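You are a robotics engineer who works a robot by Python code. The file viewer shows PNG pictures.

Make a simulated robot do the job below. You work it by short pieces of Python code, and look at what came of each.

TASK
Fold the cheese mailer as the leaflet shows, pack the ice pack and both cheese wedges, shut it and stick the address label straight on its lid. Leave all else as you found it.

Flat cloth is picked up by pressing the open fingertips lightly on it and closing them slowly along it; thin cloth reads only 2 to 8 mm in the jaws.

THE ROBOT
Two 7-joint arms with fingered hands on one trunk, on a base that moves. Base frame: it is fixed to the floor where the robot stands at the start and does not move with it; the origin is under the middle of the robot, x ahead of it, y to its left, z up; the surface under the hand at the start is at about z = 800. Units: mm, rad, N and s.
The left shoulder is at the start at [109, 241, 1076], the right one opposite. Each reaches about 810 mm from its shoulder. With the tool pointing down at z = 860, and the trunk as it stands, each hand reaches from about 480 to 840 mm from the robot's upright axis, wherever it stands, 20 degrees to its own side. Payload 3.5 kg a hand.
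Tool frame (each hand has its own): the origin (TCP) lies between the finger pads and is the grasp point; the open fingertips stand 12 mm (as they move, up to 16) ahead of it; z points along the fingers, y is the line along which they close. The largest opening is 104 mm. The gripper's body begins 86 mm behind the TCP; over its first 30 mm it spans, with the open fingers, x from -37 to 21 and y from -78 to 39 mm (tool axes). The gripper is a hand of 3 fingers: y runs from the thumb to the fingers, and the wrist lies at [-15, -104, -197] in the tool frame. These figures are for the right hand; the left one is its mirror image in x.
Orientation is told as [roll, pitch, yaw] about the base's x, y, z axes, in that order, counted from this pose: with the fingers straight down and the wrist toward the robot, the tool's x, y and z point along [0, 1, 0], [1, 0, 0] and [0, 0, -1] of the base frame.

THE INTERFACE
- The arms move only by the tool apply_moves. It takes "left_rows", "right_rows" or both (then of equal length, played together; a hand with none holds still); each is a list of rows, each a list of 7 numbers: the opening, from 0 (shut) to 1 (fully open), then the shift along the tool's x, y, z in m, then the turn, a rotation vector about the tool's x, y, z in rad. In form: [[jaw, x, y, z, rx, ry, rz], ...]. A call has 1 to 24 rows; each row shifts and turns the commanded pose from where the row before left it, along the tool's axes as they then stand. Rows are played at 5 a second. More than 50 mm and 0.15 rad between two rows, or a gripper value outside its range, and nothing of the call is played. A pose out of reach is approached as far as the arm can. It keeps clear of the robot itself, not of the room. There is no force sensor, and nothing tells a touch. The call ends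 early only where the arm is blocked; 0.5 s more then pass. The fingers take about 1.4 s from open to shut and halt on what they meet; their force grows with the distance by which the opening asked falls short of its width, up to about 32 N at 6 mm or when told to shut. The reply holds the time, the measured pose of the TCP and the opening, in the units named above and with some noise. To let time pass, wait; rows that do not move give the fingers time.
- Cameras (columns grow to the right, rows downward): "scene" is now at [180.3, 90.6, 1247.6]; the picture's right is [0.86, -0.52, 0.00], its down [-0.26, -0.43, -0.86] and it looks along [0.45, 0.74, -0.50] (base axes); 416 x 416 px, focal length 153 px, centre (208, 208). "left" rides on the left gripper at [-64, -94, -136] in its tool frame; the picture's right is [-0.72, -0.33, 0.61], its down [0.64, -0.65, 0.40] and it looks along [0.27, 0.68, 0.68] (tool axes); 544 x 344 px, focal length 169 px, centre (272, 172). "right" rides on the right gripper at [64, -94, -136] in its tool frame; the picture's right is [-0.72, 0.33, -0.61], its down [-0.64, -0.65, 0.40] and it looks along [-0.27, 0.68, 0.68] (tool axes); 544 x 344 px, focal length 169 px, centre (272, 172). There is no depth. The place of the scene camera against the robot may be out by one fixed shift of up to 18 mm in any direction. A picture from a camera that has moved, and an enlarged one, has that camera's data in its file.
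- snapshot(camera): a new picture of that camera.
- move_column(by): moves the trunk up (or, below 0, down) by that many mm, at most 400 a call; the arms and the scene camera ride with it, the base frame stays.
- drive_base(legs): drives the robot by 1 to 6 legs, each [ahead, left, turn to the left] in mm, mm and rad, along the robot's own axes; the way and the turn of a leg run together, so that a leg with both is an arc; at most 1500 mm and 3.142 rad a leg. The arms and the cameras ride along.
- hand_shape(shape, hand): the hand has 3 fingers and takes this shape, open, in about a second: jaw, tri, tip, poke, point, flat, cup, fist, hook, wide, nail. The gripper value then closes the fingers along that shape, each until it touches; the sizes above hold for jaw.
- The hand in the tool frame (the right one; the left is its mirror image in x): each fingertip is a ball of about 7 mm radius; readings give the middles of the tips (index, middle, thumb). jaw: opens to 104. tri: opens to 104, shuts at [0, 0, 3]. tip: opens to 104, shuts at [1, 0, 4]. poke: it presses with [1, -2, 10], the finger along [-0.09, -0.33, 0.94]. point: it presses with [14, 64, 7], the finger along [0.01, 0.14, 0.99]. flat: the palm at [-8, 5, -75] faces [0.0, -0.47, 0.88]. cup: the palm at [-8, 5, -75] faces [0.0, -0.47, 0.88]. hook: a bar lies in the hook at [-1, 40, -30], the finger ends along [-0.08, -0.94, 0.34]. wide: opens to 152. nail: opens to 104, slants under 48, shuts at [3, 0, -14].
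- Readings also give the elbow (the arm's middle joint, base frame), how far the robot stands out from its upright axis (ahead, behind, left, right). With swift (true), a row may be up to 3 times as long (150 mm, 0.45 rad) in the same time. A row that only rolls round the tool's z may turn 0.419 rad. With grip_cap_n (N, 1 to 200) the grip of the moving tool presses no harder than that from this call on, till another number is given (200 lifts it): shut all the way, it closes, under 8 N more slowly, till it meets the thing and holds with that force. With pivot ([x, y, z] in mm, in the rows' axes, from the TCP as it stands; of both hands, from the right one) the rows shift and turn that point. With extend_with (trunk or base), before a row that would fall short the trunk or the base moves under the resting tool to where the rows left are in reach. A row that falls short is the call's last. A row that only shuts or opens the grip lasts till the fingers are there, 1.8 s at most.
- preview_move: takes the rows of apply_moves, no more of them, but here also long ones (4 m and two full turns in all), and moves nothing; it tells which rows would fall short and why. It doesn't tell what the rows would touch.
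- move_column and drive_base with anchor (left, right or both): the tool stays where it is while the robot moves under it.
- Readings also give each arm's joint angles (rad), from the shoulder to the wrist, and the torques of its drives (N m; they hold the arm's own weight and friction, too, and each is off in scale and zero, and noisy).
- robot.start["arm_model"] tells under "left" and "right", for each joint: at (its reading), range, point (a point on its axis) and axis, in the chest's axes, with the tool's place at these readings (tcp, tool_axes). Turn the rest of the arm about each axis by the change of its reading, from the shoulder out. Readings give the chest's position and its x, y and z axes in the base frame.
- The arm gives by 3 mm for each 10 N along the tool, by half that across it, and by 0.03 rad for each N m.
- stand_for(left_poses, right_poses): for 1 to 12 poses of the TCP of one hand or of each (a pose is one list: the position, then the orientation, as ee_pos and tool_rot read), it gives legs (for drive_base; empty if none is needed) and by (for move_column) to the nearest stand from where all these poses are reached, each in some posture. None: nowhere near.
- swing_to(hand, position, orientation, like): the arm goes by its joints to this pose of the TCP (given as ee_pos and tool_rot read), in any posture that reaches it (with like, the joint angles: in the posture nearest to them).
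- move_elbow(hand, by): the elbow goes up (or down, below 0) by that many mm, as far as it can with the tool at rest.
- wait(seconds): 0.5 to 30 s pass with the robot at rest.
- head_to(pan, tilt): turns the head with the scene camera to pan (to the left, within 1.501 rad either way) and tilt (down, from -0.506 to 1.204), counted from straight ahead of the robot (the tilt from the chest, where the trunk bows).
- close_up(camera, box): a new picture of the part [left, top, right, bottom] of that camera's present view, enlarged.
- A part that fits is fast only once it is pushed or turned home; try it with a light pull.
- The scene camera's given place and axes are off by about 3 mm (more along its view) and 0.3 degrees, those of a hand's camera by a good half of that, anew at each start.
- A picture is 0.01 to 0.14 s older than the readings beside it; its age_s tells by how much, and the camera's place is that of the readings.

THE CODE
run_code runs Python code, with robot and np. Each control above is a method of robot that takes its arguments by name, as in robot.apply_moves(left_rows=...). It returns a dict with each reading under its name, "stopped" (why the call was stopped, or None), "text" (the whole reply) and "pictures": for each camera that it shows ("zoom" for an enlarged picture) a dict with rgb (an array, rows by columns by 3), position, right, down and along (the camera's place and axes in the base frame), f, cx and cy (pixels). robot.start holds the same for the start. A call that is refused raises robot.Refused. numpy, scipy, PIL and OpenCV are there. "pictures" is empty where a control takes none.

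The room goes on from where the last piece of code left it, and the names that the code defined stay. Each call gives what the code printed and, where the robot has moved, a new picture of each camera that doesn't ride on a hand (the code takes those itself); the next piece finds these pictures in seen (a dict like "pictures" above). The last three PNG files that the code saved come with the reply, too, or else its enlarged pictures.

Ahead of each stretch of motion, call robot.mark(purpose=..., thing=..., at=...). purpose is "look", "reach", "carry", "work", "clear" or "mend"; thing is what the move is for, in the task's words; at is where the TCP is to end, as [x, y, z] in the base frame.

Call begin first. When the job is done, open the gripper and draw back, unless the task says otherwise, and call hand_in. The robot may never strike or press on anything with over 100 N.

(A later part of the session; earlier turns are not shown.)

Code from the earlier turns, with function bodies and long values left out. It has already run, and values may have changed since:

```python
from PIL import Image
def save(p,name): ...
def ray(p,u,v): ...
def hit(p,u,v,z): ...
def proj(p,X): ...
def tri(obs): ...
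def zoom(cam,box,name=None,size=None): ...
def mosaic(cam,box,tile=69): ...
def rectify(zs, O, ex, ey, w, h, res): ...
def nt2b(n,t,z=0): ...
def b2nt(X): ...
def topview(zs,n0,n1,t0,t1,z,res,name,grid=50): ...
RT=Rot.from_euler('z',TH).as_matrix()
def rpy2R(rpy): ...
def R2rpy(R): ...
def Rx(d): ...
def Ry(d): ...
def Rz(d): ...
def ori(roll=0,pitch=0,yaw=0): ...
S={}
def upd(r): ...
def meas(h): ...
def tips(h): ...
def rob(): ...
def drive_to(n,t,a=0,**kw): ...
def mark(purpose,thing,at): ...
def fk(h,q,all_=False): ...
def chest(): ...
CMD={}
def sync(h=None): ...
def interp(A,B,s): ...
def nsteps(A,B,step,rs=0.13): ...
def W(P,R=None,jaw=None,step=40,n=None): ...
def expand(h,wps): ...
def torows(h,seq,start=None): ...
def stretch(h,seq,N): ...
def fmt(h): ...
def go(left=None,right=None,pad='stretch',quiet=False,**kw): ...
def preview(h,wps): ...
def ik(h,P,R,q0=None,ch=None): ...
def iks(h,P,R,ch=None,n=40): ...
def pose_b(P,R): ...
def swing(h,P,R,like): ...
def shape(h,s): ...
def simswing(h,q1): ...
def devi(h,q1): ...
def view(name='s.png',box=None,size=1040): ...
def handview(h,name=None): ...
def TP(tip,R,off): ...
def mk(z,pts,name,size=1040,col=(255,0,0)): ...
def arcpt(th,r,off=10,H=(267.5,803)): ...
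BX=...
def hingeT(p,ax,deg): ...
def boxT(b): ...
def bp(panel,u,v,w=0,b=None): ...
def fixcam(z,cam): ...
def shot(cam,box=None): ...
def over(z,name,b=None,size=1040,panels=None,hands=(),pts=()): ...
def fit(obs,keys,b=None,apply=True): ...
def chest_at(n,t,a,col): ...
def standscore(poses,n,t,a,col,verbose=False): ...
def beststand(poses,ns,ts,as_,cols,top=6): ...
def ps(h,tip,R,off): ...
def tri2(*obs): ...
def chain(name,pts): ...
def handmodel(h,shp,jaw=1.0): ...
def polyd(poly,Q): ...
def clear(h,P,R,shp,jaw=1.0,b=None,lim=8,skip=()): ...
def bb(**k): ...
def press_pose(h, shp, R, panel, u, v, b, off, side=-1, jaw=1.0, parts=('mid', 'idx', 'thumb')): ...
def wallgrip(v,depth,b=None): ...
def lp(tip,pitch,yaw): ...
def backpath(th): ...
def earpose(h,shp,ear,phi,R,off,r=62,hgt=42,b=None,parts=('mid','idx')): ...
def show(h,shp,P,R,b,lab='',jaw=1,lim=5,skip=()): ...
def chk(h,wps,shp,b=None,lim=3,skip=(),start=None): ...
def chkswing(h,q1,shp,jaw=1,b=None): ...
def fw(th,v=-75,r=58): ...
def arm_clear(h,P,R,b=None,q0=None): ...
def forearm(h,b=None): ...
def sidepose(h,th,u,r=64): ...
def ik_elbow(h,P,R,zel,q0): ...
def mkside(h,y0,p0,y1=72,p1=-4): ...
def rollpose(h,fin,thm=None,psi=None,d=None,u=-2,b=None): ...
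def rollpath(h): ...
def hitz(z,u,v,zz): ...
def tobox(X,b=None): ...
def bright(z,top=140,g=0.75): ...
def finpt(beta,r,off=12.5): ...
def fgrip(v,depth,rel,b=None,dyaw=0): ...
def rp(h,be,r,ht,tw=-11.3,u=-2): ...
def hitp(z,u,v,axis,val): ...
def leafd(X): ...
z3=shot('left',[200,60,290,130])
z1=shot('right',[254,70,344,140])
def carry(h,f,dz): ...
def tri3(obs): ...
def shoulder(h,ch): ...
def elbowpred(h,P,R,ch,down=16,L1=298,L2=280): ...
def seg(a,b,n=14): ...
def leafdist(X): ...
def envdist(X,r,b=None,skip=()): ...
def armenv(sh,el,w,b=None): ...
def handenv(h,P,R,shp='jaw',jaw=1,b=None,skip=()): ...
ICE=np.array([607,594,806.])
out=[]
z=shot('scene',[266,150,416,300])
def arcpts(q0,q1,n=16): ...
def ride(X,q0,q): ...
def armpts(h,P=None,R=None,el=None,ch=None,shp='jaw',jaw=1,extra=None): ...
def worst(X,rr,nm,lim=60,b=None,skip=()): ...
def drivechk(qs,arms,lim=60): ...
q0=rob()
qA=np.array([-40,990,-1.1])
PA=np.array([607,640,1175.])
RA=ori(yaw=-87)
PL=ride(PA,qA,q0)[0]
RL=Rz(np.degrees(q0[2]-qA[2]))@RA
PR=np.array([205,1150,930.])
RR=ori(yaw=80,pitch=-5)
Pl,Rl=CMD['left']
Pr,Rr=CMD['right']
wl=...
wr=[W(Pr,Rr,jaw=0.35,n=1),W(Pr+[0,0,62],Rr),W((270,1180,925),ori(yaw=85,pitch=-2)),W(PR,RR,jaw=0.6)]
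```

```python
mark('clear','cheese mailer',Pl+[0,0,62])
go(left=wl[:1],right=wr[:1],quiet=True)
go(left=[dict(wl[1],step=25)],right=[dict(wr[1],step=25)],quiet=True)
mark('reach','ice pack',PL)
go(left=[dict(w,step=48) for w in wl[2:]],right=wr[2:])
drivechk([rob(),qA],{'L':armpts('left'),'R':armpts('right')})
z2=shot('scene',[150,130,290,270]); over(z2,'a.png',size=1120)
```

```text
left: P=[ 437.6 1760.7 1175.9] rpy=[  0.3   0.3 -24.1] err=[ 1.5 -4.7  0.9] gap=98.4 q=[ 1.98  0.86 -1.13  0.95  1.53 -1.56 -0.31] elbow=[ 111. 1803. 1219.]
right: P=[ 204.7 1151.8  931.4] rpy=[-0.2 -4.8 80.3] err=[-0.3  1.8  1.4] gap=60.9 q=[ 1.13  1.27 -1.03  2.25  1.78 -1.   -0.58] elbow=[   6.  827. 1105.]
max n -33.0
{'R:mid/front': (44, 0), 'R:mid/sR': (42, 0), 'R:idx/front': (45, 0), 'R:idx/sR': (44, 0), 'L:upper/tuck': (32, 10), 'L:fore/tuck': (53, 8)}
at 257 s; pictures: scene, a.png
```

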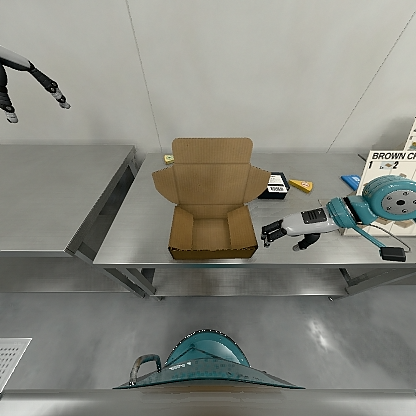

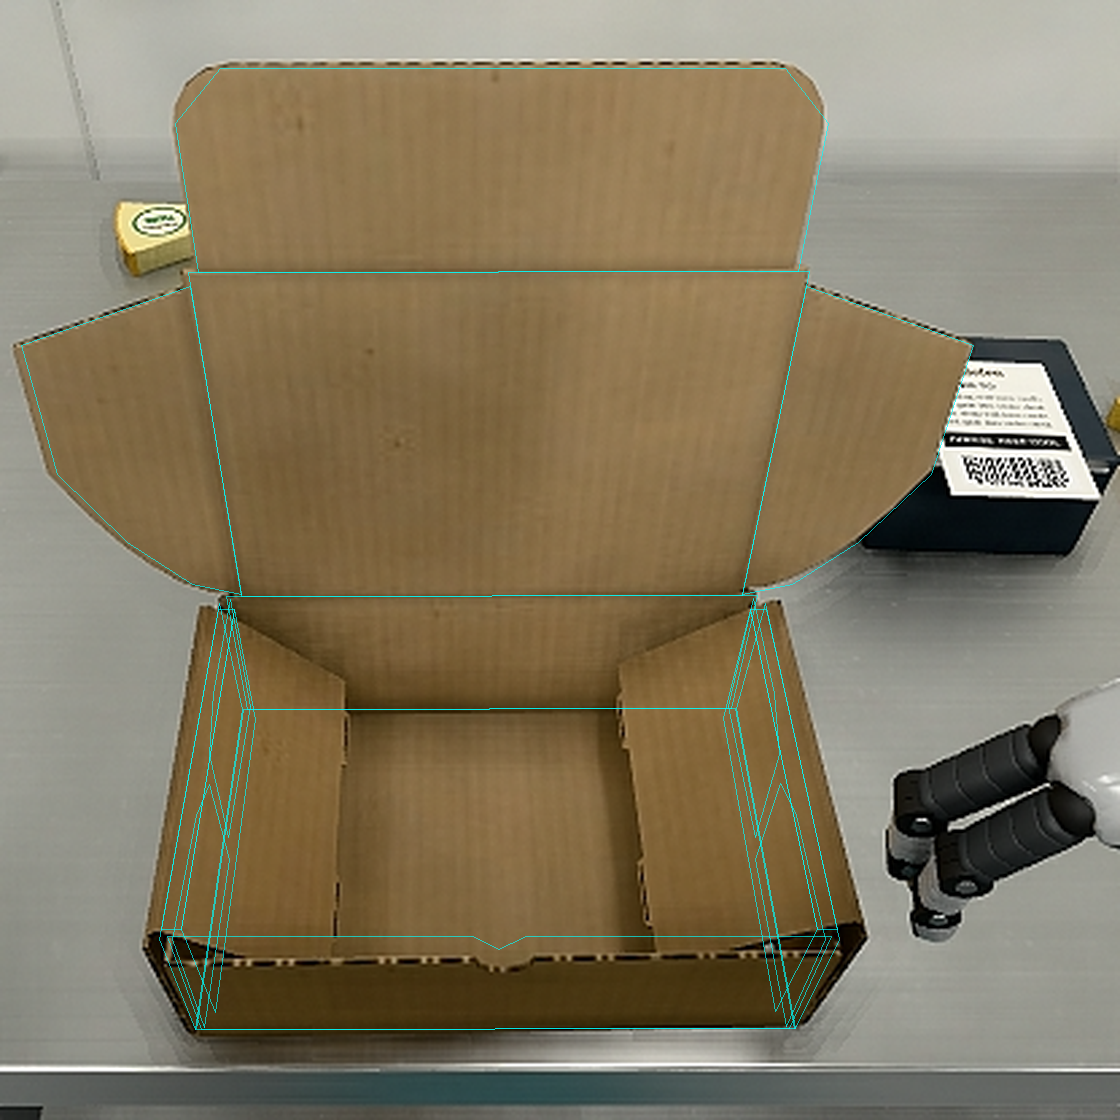

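```python
def enh(z,box,name,size=1000,gain=2.2):
    a=z['rgb'][box[1]:box[3],box[0]:box[2]].astype(float);a=np.clip(255*(a/255*gain)**0.8,0,255).astype(np.uint8)
    im=Image.fromarray(a);k=size/im.size[0];im.resize((size,int(im.size[1]*k)),Image.BICUBIC).save(name)
print(z1['rgb'].shape,z3['rgb'].shape)
enh(z1,(110,90,370,344),'a.png');enh(z3,(170,110,400,344),'b.png')
zs=shot('scene',[180,210,250,260]);enh(zs,(0,0,416,416),'c.png',gain=1.5)
```

```text
(344, 544, 3) (344, 544, 3)
at 257 s; pictures: a.png, b.png, c.png
```

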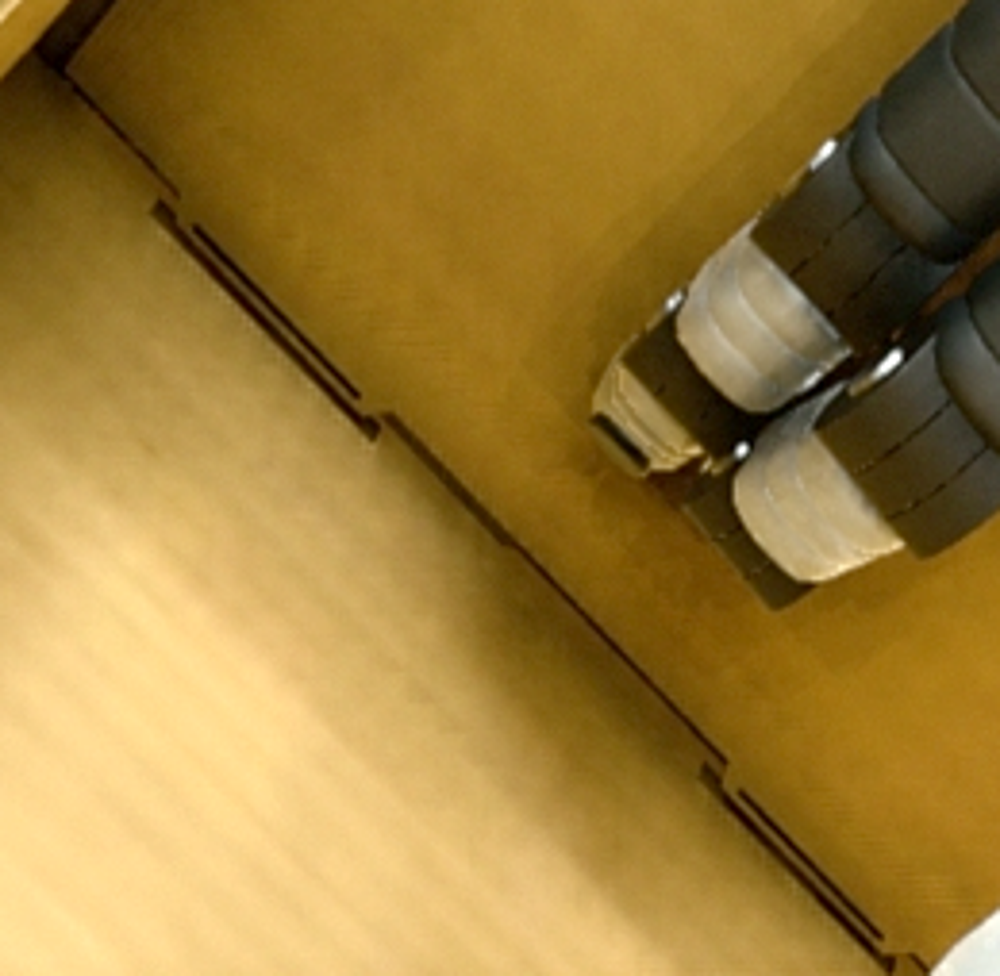

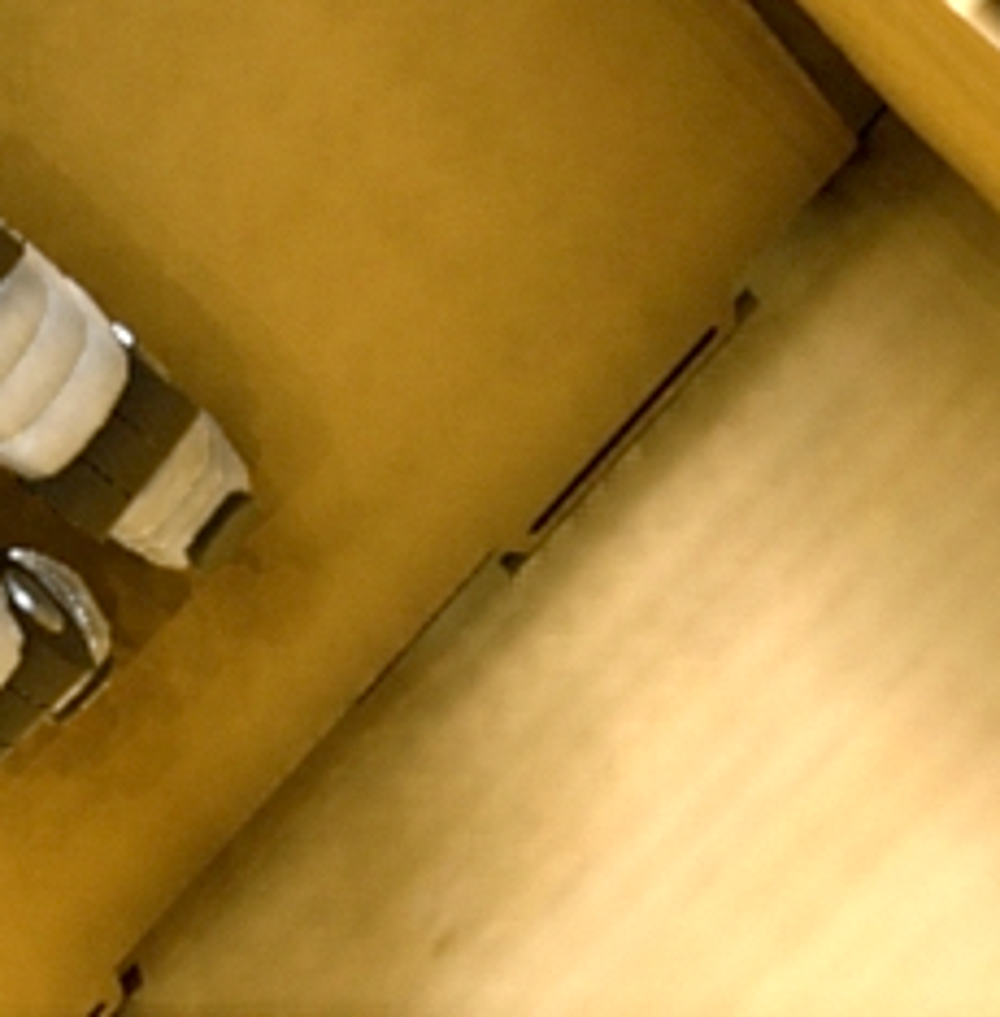

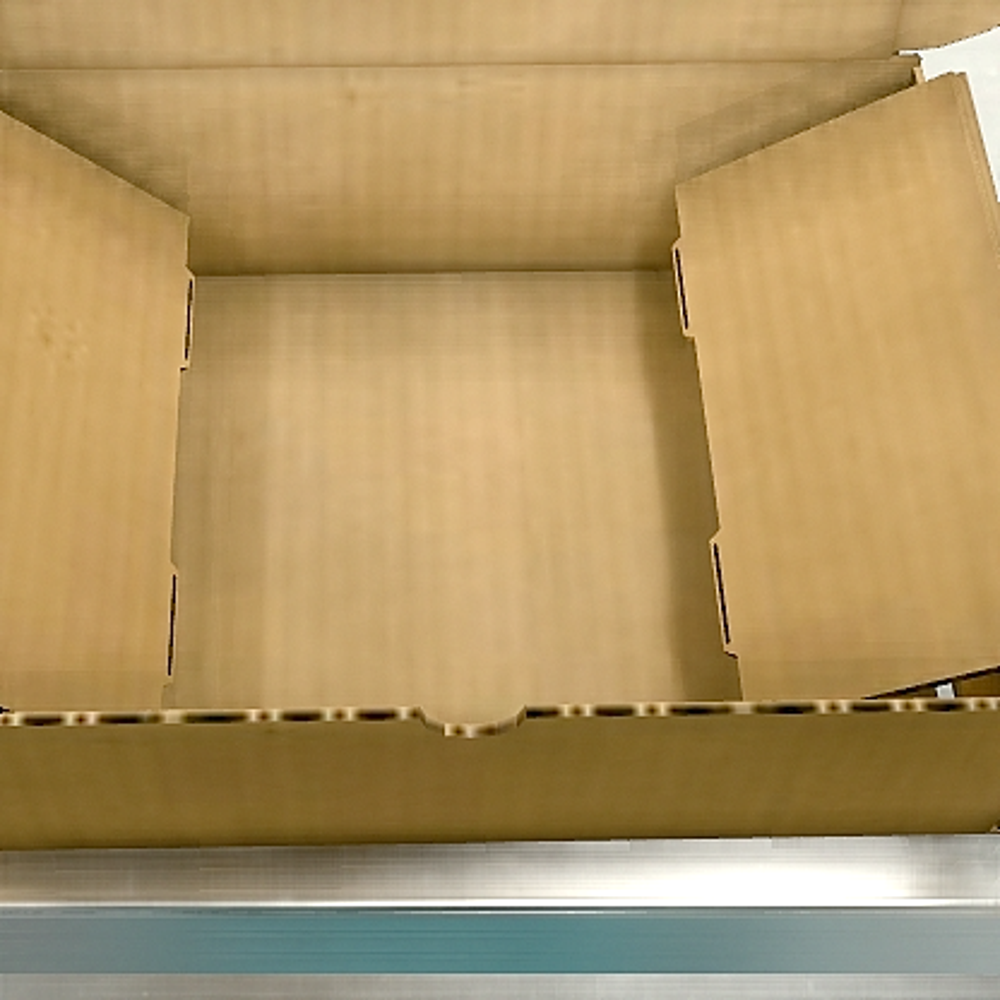

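```python
BX.update(sL=84,sR=84,kL=65,iL=70,kR=65,iR=70,front=85)
obs=[(z2,'front',(-163,123),(168,961)),(z2,'front',(-163,-123),(840,951)),(z2,'base',(-85.5,123),(197,1032)),(z2,'base',(-85.5,-123),(800,1026)),(z2,'back',(163,123),(221,596)),(z2,'back',(163,-123),(758,591)),
(z2,'lid',(325,116),(188,272)),(z2,'lid',(325,-116),(806,269)),(z2,'sL',(84,205.5),(203,607)),(z2,'sR',(84,-205.5),(777,601)),(z2,'sL',(-84,205.5),(146,944)),(z2,'sR',(-84,-205.5),(862,938)),(z2,'iL',(77,292),(345,681)),(z2,'iR',(77,-292),(619,664))]
fit(obs,['n','t','yaw','front','back','lid','sL','sR','iL','iR'])
zr=shot('right',[150,20,420,240]);over(zr,'a.png',size=1080,panels=('front','sR','iR','kR','base'))
over(z2,'b.png',size=1120)
```

```text
{'n': 305.8, 't': 1332.5, 'yaw': 0.7, 'front': 85.1, 'back': 85.7, 'lid': -1.4, 'sL': 84.6, 'sR': 84.4, 'iL': 74.0, 'iR': 63.4} resid mm [ 0.1 -0.3 -0.5  0.4  3.   0.9 -3.   0.4  2.1  0.4 -1.3  0.4 -0.6  0.1
  0.1 -0.4 -0.5 -0.8  1.4 -0.6 -0.9 -0.7  0.4 -1.6  1.3  1.8 -1.5  1.3]
at 257 s; pictures: a.png, b.png
```

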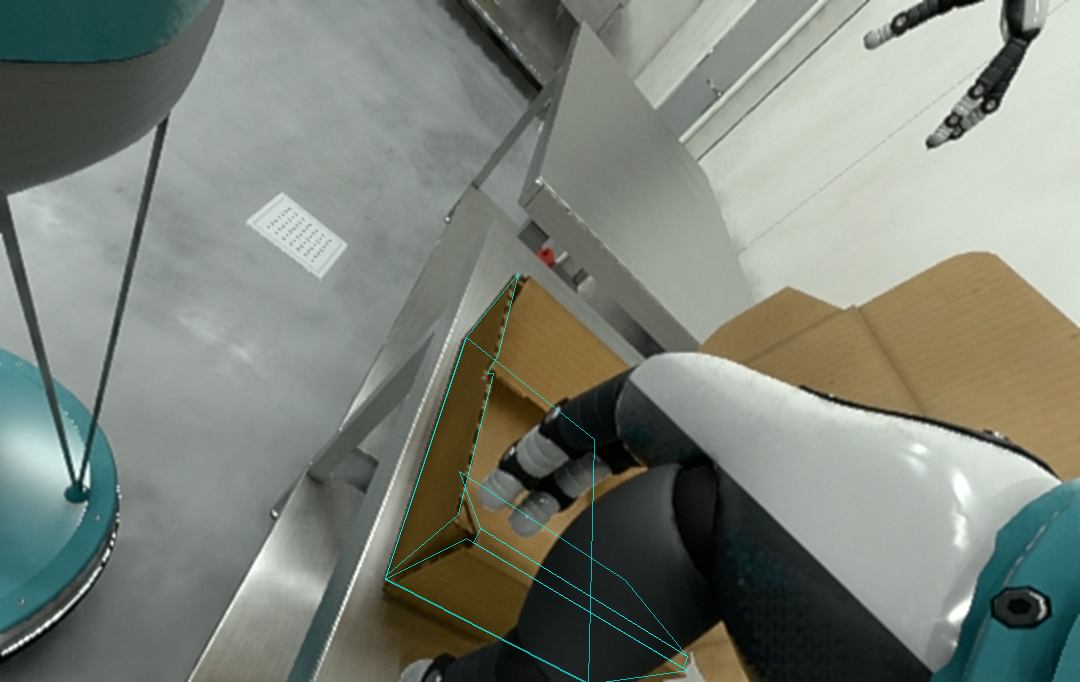

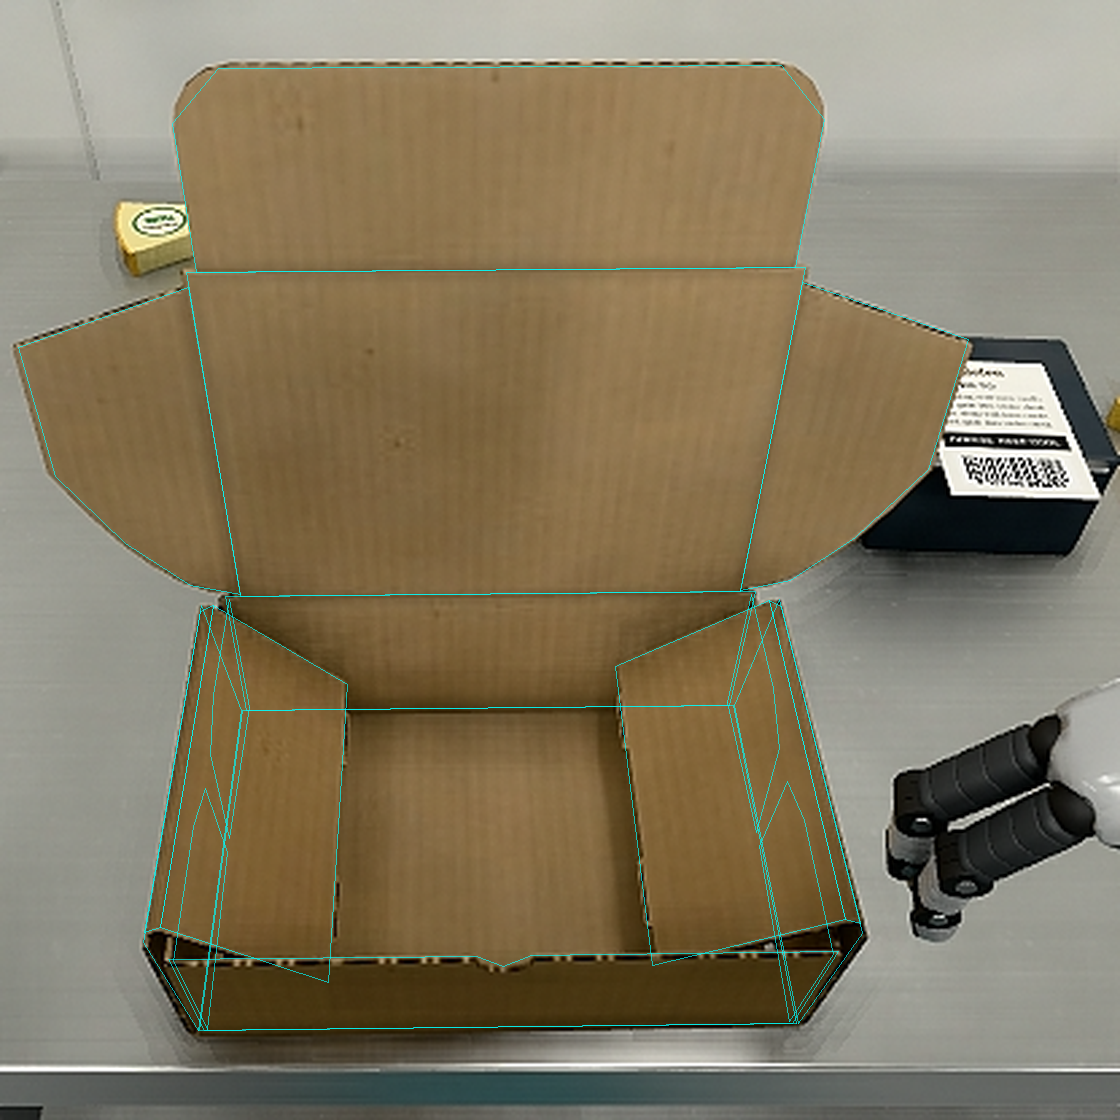

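```python
def rerol(h,u=22):
    return [rollpose(h,(56,112),(-26,104),u=u),rollpose(h,(54,72),(-24,54),u=u),rollpose(h,(51,55),(-15,44),u=u),rp(h,138,56,40,u=u),rp(h,152,58,33,u=u),rp(h,165,60,26,u=u),dict(rollpose(h,(13.5,24),(-11.3,24),u=u),jaw=0.0)]
def presspose(h,hh,u=-48,w=6.0,j=0.5):
    s=1 if h=='right' else -1   # presses the opposite wall
    R=ori(yaw=90*s+BX['yaw']);tip=bp('base',u,s*(125.5-w),hh+7)
    return W(TP(tip,R,[-2.5*s,7+52*j,5.5]),R,jaw=j,step=25)
wl=[W((370,1640,1060),ori(yaw=-60),jaw=0.8,step=48)]+rerol('left');wl[1]['step']=45;wl[2]['step']=20
pw=presspose('right',83+18)
wr=[W((240,1260,935),ori(yaw=88),jaw=0.5),W(pw['P']+[0,-45,12],pw['R'])]
def pathchk(h,w,lim=20,skip=('base','table'),b=None,shp='jaw',extra=None):
    res={}
    for i,s in enumerate(expand(h,w)):
        for k,v in worst(*armpts(h,s[0],s[1],jaw=s[2],shp=shp,extra=extra),lim=lim,skip=skip,b=b).items():
            if k not in res or v<res[k][0]: res[k]=(v,i)
    print(h,len(expand(h,w)),res);r=preview(h,w)
pathchk('left',wl);pathchk('right',wr+[pw])
def hh(a,b_):
    d=np.linalg.norm(a[0][:,None]-b_[0][None],axis=2)-a[1][:,None]-b_[1][None];i,j=np.unravel_index(d.argmin(),d.shape);return round(d.min()),a[2][i],b_[2][j]
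print(hh(armpts('left',wl[-1]['P'],wl[-1]['R'],jaw=0.1),armpts('right',presspose('right',80)['P'],pw['R'],jaw=0.5)))
print([hh(armpts('left',w['P'],w['R'],jaw=w['jaw']),armpts('right',wr[-1]['P'],pw['R'],jaw=0.5)) for w in wl])
print(S['right_fingertips'],S['right_finger_gap'])
```

```text
left 20 {'thumb/sL': (-5, 19), 'mid/sL': (5, 19), 'idx/sL': (5, 19)}
left every row is in reach
left fingertips at the last pose, as now bent (base frame): [[-92.0, 1432.0, 825.0], [-76.0, 1436.0, 824.0], [-121.0, 1546.0, 828.0]]
right 8 {}
right every row is in reach
right fingertips at the last pose, as now bent (base frame): [[-179.0, 1467.0, 913.0], [-163.0, 1472.0, 913.0], [-151.0, 1395.0, 914.0]]
(34, np.str_('palm'), np.str_('mid'))
[(214, np.str_('idx'), np.str_('palm')), (32, np.str_('idx'), np.str_('palm')), (36, np.str_('idx'), np.str_('mid')), (35, np.str_('idx'), np.str_('mid')), (34, np.str_('palm'), np.str_('mid')), (35, np.str_('idx'), np.str_('mid')), (35, np.str_('palm'), np.str_('mid')), (39, np.str_('idx'), np.str_('mid'))]
[[6.5, 37.6, 4.0], [-10.5, 38.2, 3.9], [0.0, -39.9, 3.0]] 60.9
at 257 s; pictures: scene
```

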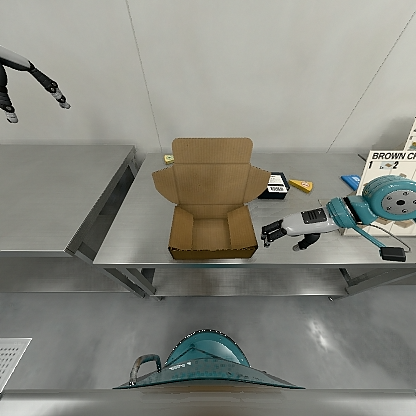

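```python
mark('mend','left inner side panel of the cheese mailer',wl[-1]['P'])
go(left=wl[:3],right=wr,quiet=True)
go(left=wl[3:6])
e=meas('left')[0]-CMD['left'][0];print([tobox(x) for x in tips('left')])
if e[2]<6:
    go(left=wl[6:],quiet=True);go(left=[W(None,None,jaw=0.0,n=1)])
    print([tobox(x) for x in tips('left')])
print(fmt('right'),[tobox(x) for x in tips('right')])
z2=shot('scene',[150,170,260,280]); over(z2,'a.png',b=bb(sL=90,kL=80,iL=100),size=1040,panels=('base','sL','kL','iL','back','front'),hands=('right',))
z1=shot('right'); over(z1,'b.png',b=bb(sL=90,kL=80,iL=100),size=1088,panels=('base','sL','kL','iL','back','front'),hands=('right',))
```

```text
left: P=[ 327.6 1444.   841.4] rpy=[ -0.2  -1.3 -89.5] err=[ 1.2  0.  -1.5] gap=48.0 q=[ 1.25  0.64 -1.27  1.56  1.66 -1.08 -0.83] elbow=[ 140. 1745. 1048.]
[array([17.1, 83.4, 35.5]), array([34. , 82.8, 35. ]), array([ 22.9, 147.6,  34.4])]
left: P=[ 326.2 1456.2  829. ] rpy=[ -0.2   0.3 -89.6] err=[-0.1 -0.4 -2.5] gap=6.7 q=[ 1.26  0.66 -1.31  1.55  1.67 -1.06 -0.84] elbow=[ 141. 1752. 1051.]
[array([ 16.7, 118. ,  23.5]), array([ 32.7, 115.6,  23.2]), array([ 21.9, 136.1,  24.1])]
right: P=[ 253.5 1373.4  930.3] rpy=[-0.1  0.  90.5] err=[-0.7 -0.   1.8] gap=51.9 q=[ 1.36  0.4  -1.23  1.83  1.44 -1.21 -0.26] elbow=[ 177. 1014. 1063.] [array([-57.5,  74.9, 123.8]), array([-40.6,  74.5, 123.3]), array([-52.2,   7.5, 124.2])]
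at 264 s; pictures: scene, a.png, b.png
```

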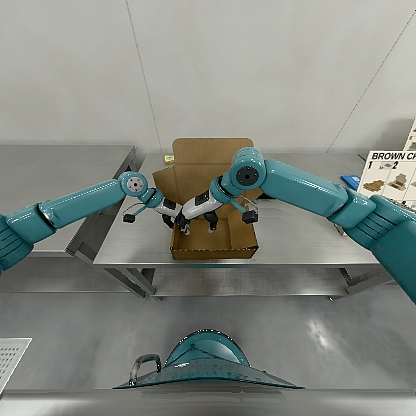

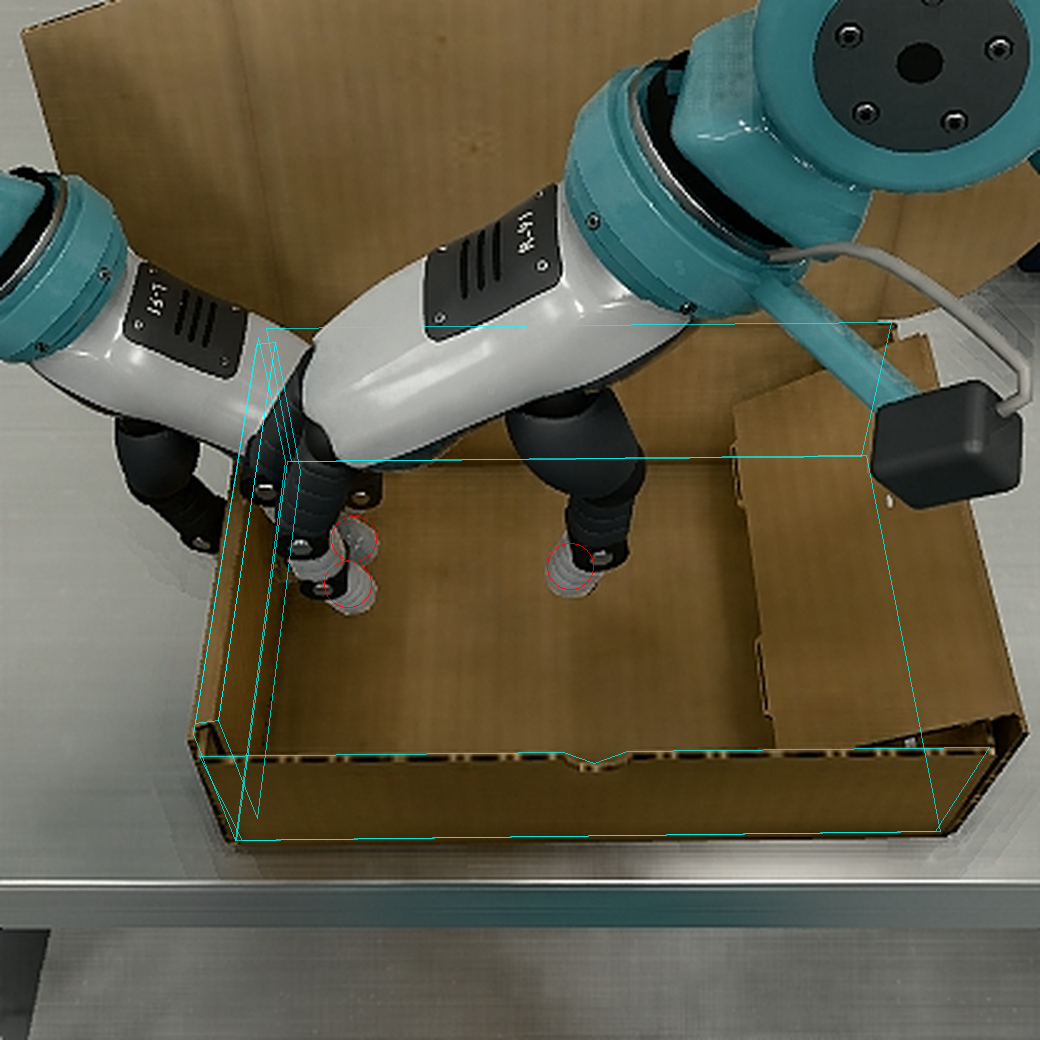

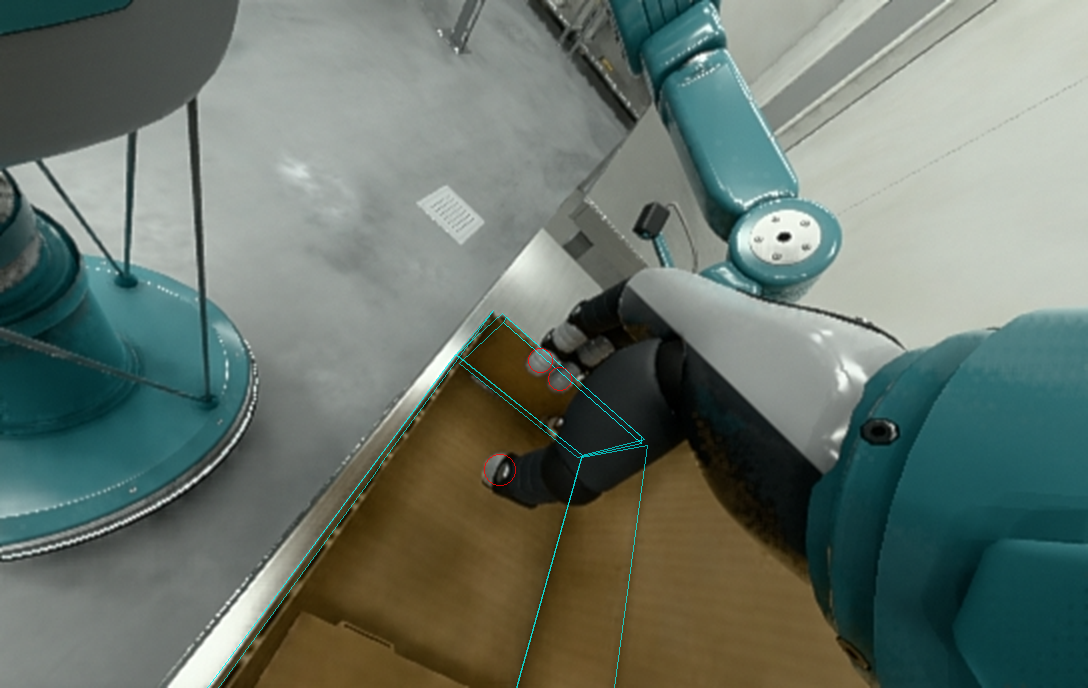

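```python
z1=shot('right',[215,145,305,215]); enh(z1,(0,0,544,344),'a.png',size=1088,gain=1.8);z1['k']=2
z2=shot('scene',[165,235,190,262]); enh(z2,(0,0,416,416),'b.png',size=1040,gain=1.7);z2['k']=2.5
zl=shot('left',[240,70,400,200]); over(zl,'c.png',b=bb(sL=90,kL=80,iL=100),size=1088,panels=('sL','kL'),hands=('right',))
```

```text
at 264 s; pictures: a.png, b.png, c.png
```

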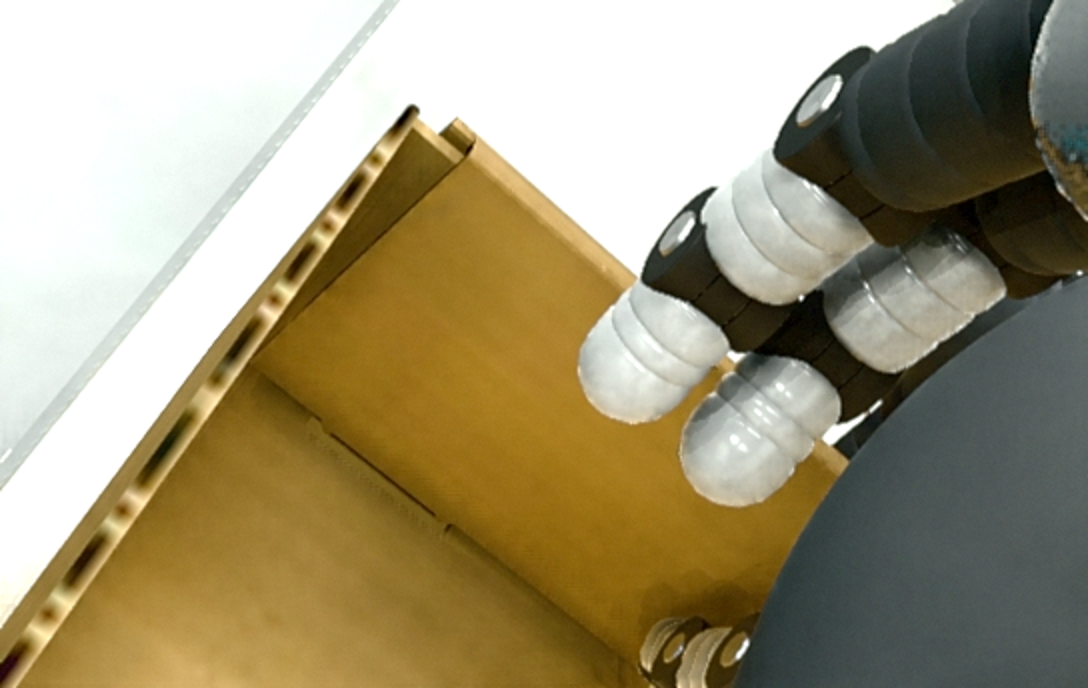

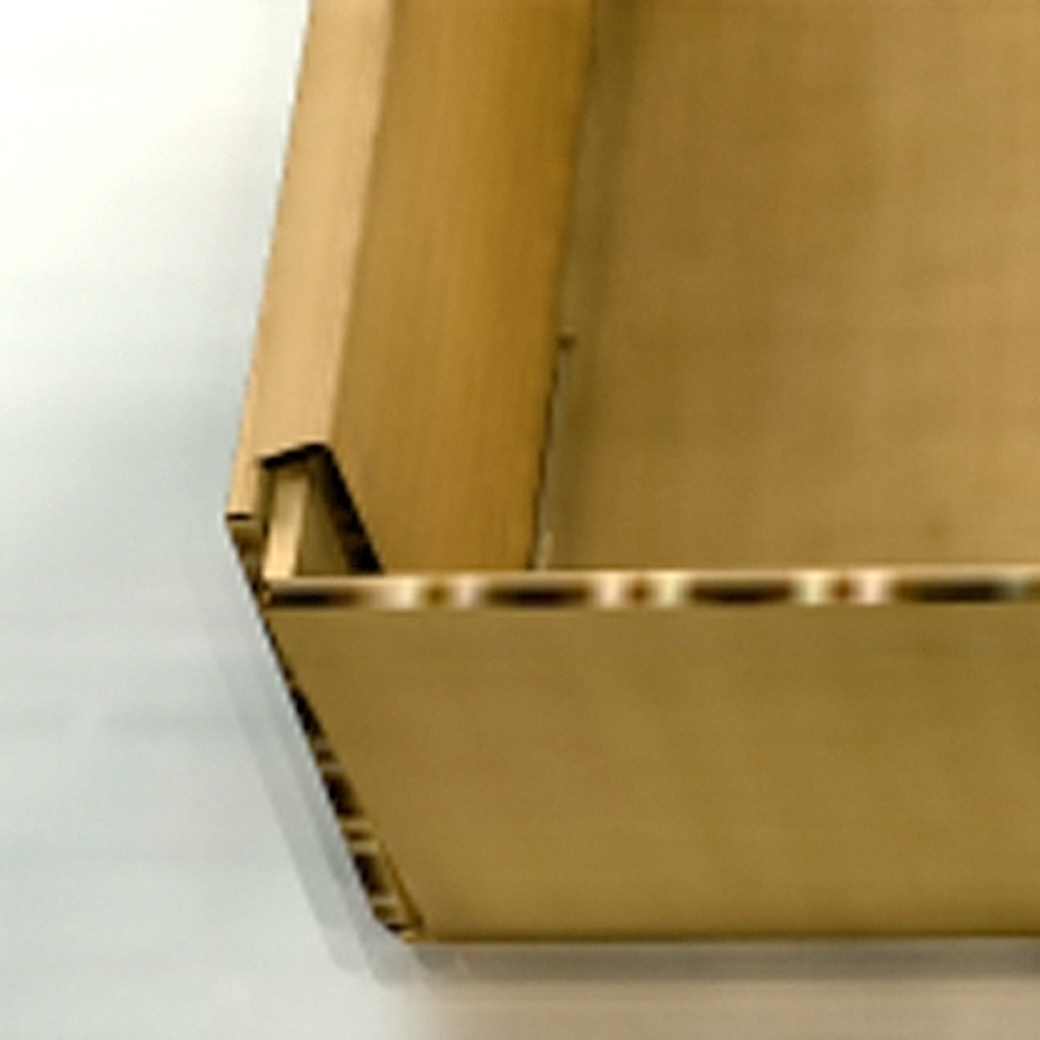

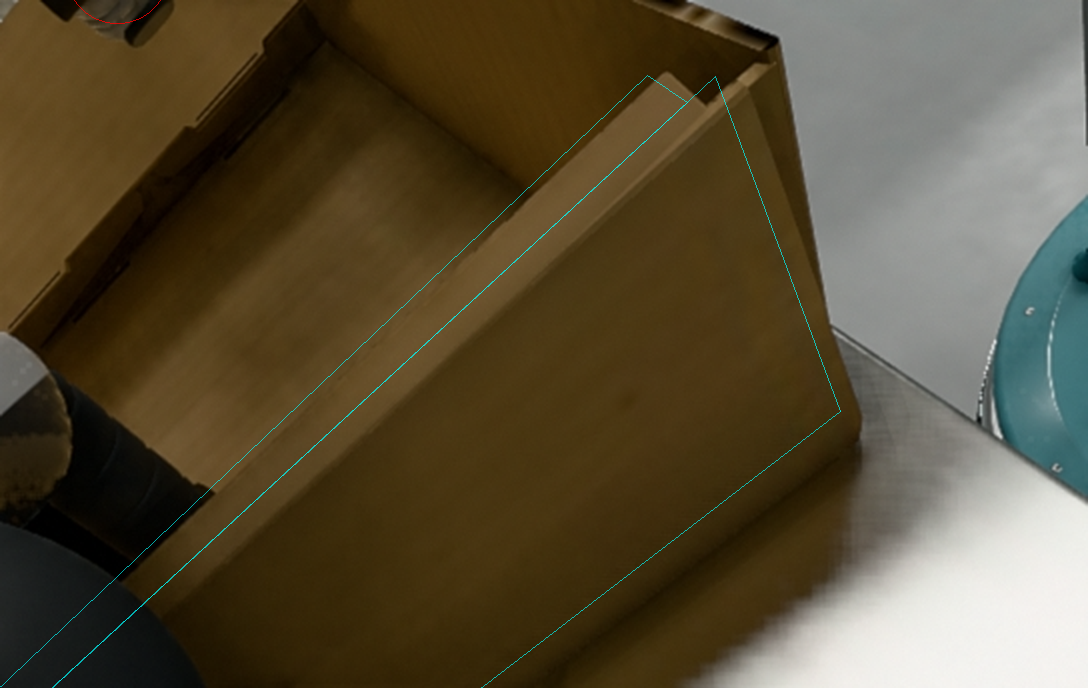

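```python
for nm,ob in dict(apex=[(z2,327,446),(zl,667,73),(z1,470,143)],strip_out=[(z2,262,460),(zl,706,104)],wall_top=[(z2,240,513),(zl,748,86),(z1,452,124)],fronttop=[(z2,268,596),(zl,776,42),(z1,413,109)]).items():
    X,e=tri3(ob);print(nm,tobox(X),e)
for u,v in((315,420),(447,527),(255,368),(380,478)): print(tobox(hitz(z1,u,v,803)))
print(tobox(hitz(z2,566,342,803)),tobox(hitz(z2,558,342,803)),tobox(hitz(z2,578,342,803)))
```

```text
apex [-81.  120.6  81.9] [0.9, 0.4, 0.8]
strip_out [-81.2 125.7  78.4] [0.5, 0.5]
wall_top [-84.7 127.   77.2] [0.3, 1.4, 1.2]
fronttop [-91.  124.1  76.7] [0.4, 1.2, 1.2]
[-59.8 119.4  -0. ]
[-26.7 118.9  -0. ]
[-74.6 120.2  -0. ]
[-43.2 118.2  -0. ]
[-28.7 119.1  -0. ] [-28.7 119.9  -0. ] [-28.7 118.   -0. ]
at 264 s; pictures: none, as the robot has not moved
```

```python
go(left=[W(None,None,jaw=0.0,n=1)],grip_cap_n=11)
ft=np.array(S['right_fingertips']);print(ft)
def presspose(h,hh,u=-48,w=4.5,j=0.5):
    s=1 if h=='right' else -1
    R=ori(yaw=90*s+BX['yaw']);tip=bp('base',u,s*(125.5-w),hh+7);off=np.array(S[h+'_fingertips'])[:2].mean(0)
    return W(TP(tip,R,off),R,jaw=j,step=20)
pw=presspose('right',82);pw0=presspose('right',96)
mark('mend','top strip of the left side wall',pw['P'])
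go(right=[pw0,dict(pw,step=8)])
print([tobox(x) for x in tips('right')],[tobox(x) for x in tips('left')],S['right_joint torques'])
z1=shot('right',[215,135,315,215]); enh(z1,(0,0,544,344),'a.png',size=1088,gain=1.6);z1['k']=2
z2=shot('scene',[158,222,198,262]); enh(z2,(0,0,416,416),'b.png',size=1040,gain=1.6);z2['k']=2.5
zl=shot('left',[240,70,400,200]); over(zl,'c.png',size=1088,panels=(),hands=('right',))
```

```text
left: P=[ 326.4 1456.7  829.2] rpy=[ -0.2   0.5 -89.6] err=[ 0.1  0.  -2.3] gap=6.7 q=[ 1.26  0.66 -1.31  1.55  1.67 -1.06 -0.84] elbow=[ 141. 1752. 1051.]
[[  5.8  33.4   3.5]
 [-11.1  33.    4. ]
 [  0.3 -34.    3.1]]
right: P=[ 252.3 1420.6  897.4] rpy=[-0.1  0.  90.5] err=[-1.7  0.9  1.6] gap=51.9 q=[ 1.34  0.27 -1.31  1.71  1.35 -1.14 -0.24] elbow=[ 186. 1053. 1050.]
[array([-58.1, 122.1,  90.9]), array([-41.2, 121.7,  90.4]), array([-52.8,  54.7,  91.3])] [array([ 18.3, 117.7,  22.1]), array([ 33.2, 116.1,  23.6]), array([ 22.7, 137.1,  24.7])] [7.91, -0.04, 2.92, 2.75, 0.1, 0.21, 0.03]
at 267 s; pictures: scene, a.png, b.png, c.png
```

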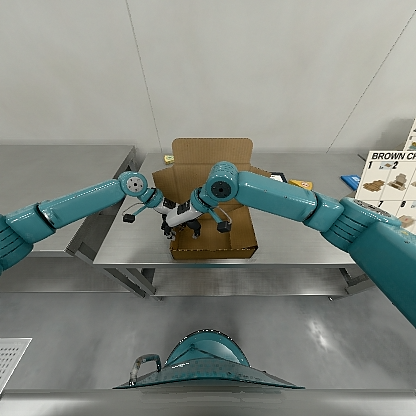

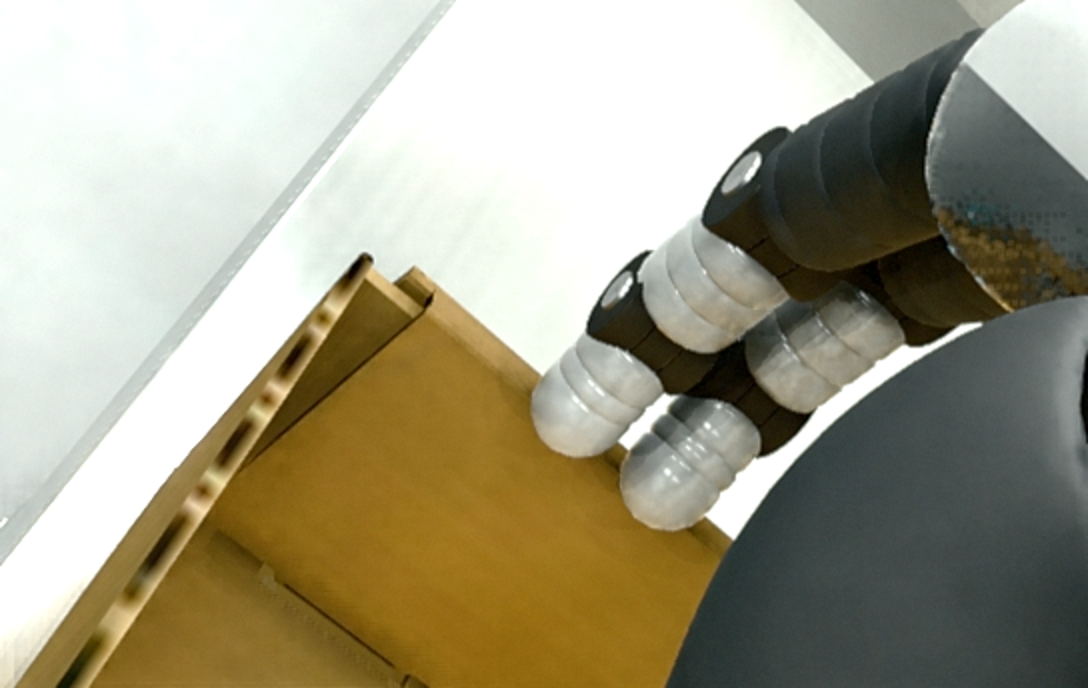

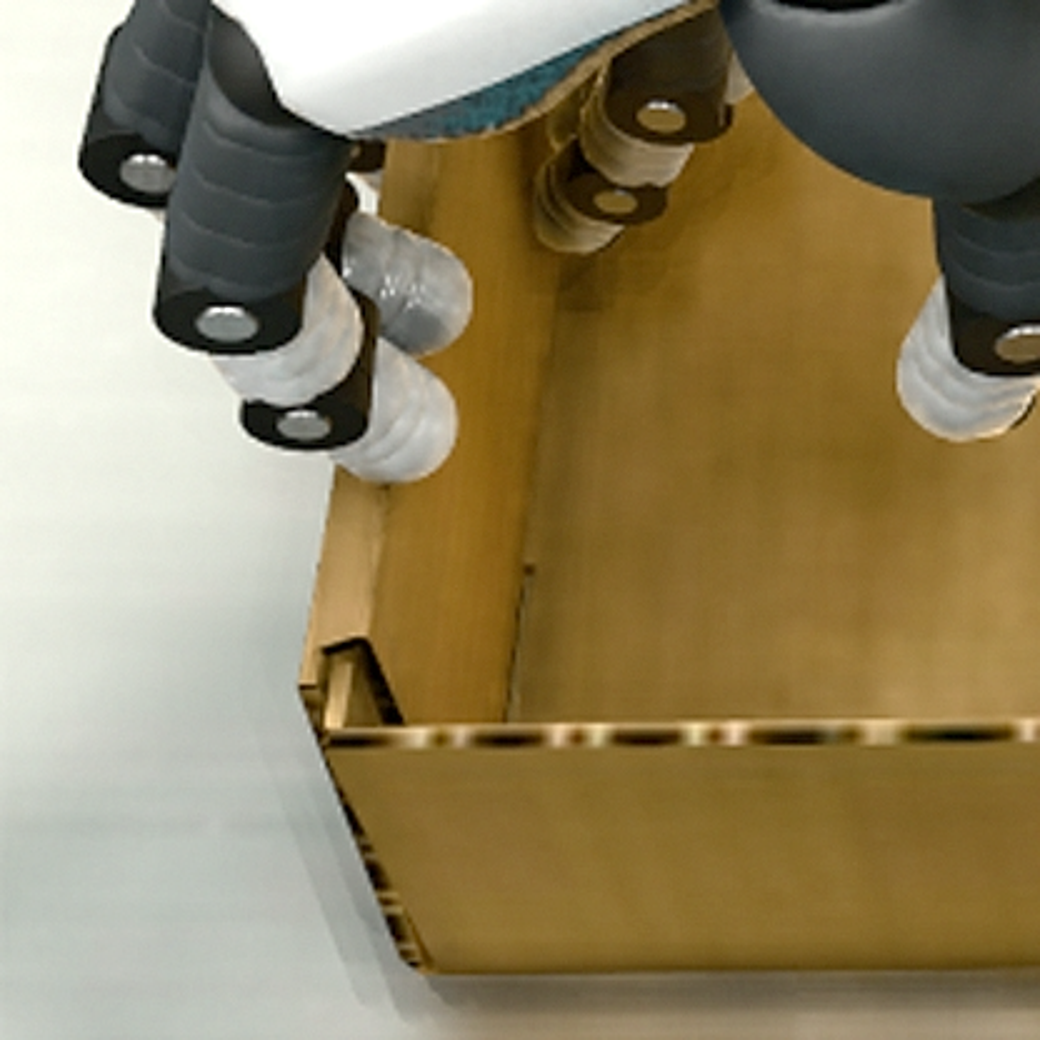

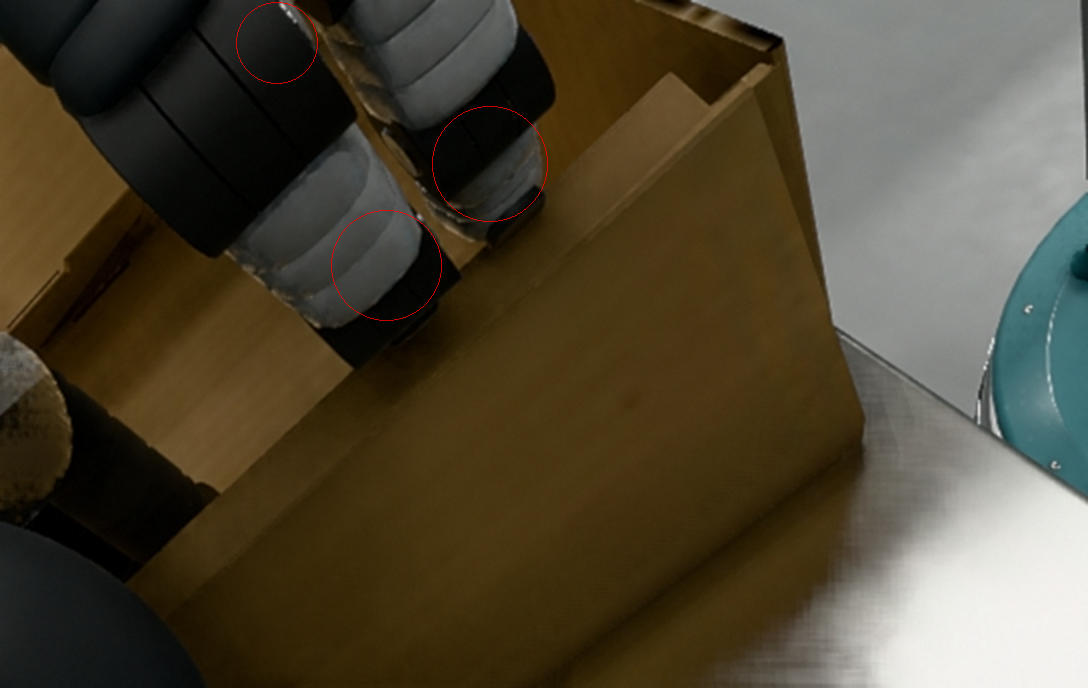

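```python
for nm,ob in dict(idx=[(z2,395,418),(z1,582,408)],mid=[(z2,410,292),(z1,672,478)],apex=[(z2,366,638),(z1,430,299),(zl,670,72)],apex2=[(z2,366,638),(z1,430,299)],wall=[(z2,310,686),(z1,410,272)]).items():
    X,e=tri3(ob);print(nm,tobox(X),e)
print([tobox(hitz(z2,u,v,803+82)) for u,v in((366,638),(386,490),(432,160))],[tobox(hitz(z2,u,v,803+77.5)) for u,v in((301,686),(333,470),(383,170))])
```

```text
idx [-56.5 119.9  88.8] [0.3, 0.3]
mid [-40.  120.2  89.7] [0.3, 0.3]
apex [-81.1 121.8  82.3] [1.0, 0.9, 0.4]
apex2 [-81.8 120.6  84.4] [0.7, 0.7]
wall [-84.7 127.6  78.1] [0.5, 0.5]
[array([-81.4, 120.9,  82. ]), array([-62.5, 121.2,  82. ]), array([-16.4, 121.9,  82. ])] [array([-84.9, 128.6,  77.5]), array([-57.2, 129. ,  77.5]), array([-14.8, 129. ,  77.5])]
at 267 s; pictures: none, as the robot has not moved
```

```python
Pp,Rp=CMD['right']
go(right=[W(Pp+[0,1.2,-3],Rp,n=1),W(Pp+[0,1.2,-10],Rp,step=4)])
print([tobox(x) for x in tips('right')],S['right_fingertips'],[tobox(x) for x in tips('left')],S['right_joint torques'],fmt('left'))
def looks():
    global z1,z2
    z1=shot('right',[215,150,305,230]); enh(z1,(0,0,544,344),'a.png',size=1088,gain=1.6);z1['k']=2
    z2=shot('scene',[158,222,198,262]); enh(z2,(0,0,416,416),'b.png',size=1040,gain=1.6);z2['k']=2.5
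looks()
```

```text
right: P=[ 253.1 1422.6  897.4] rpy=[-0.1 -1.3 90.6] err=[-1.   1.8 11.6] gap=50.2 q=[ 1.32  0.27 -1.3   1.71  1.35 -1.11 -0.26] elbow=[ 181. 1052. 1046.]
[array([-57.5, 122.2,  91.3]), array([-41.3, 123. ,  91.4]), array([-51.9,  57. ,  91. ])] [[5.9, 31.3, 3.8], [-10.3, 32.2, 3.8], [0.2, -33.8, 2.6]] [array([ 17.2, 118.3,  22.1]), array([ 33.2, 117.6,  22.5]), array([ 22.5, 137.2,  24.4])] [4.02, 0.94, -0.9, 0.29, -0.49, -1.33, -0.2] left: P=[ 327.1 1456.7  829.1] rpy=[ -0.2   0.6 -89.6] err=[ 0.8  0.  -2.4] gap=6.7 q=[ 1.26  0.66 -1.31  1.54  1.67 -1.06 -0.85] elbow=[ 140. 1750. 1049.]
at 268 s; pictures: scene, a.png, b.png
```

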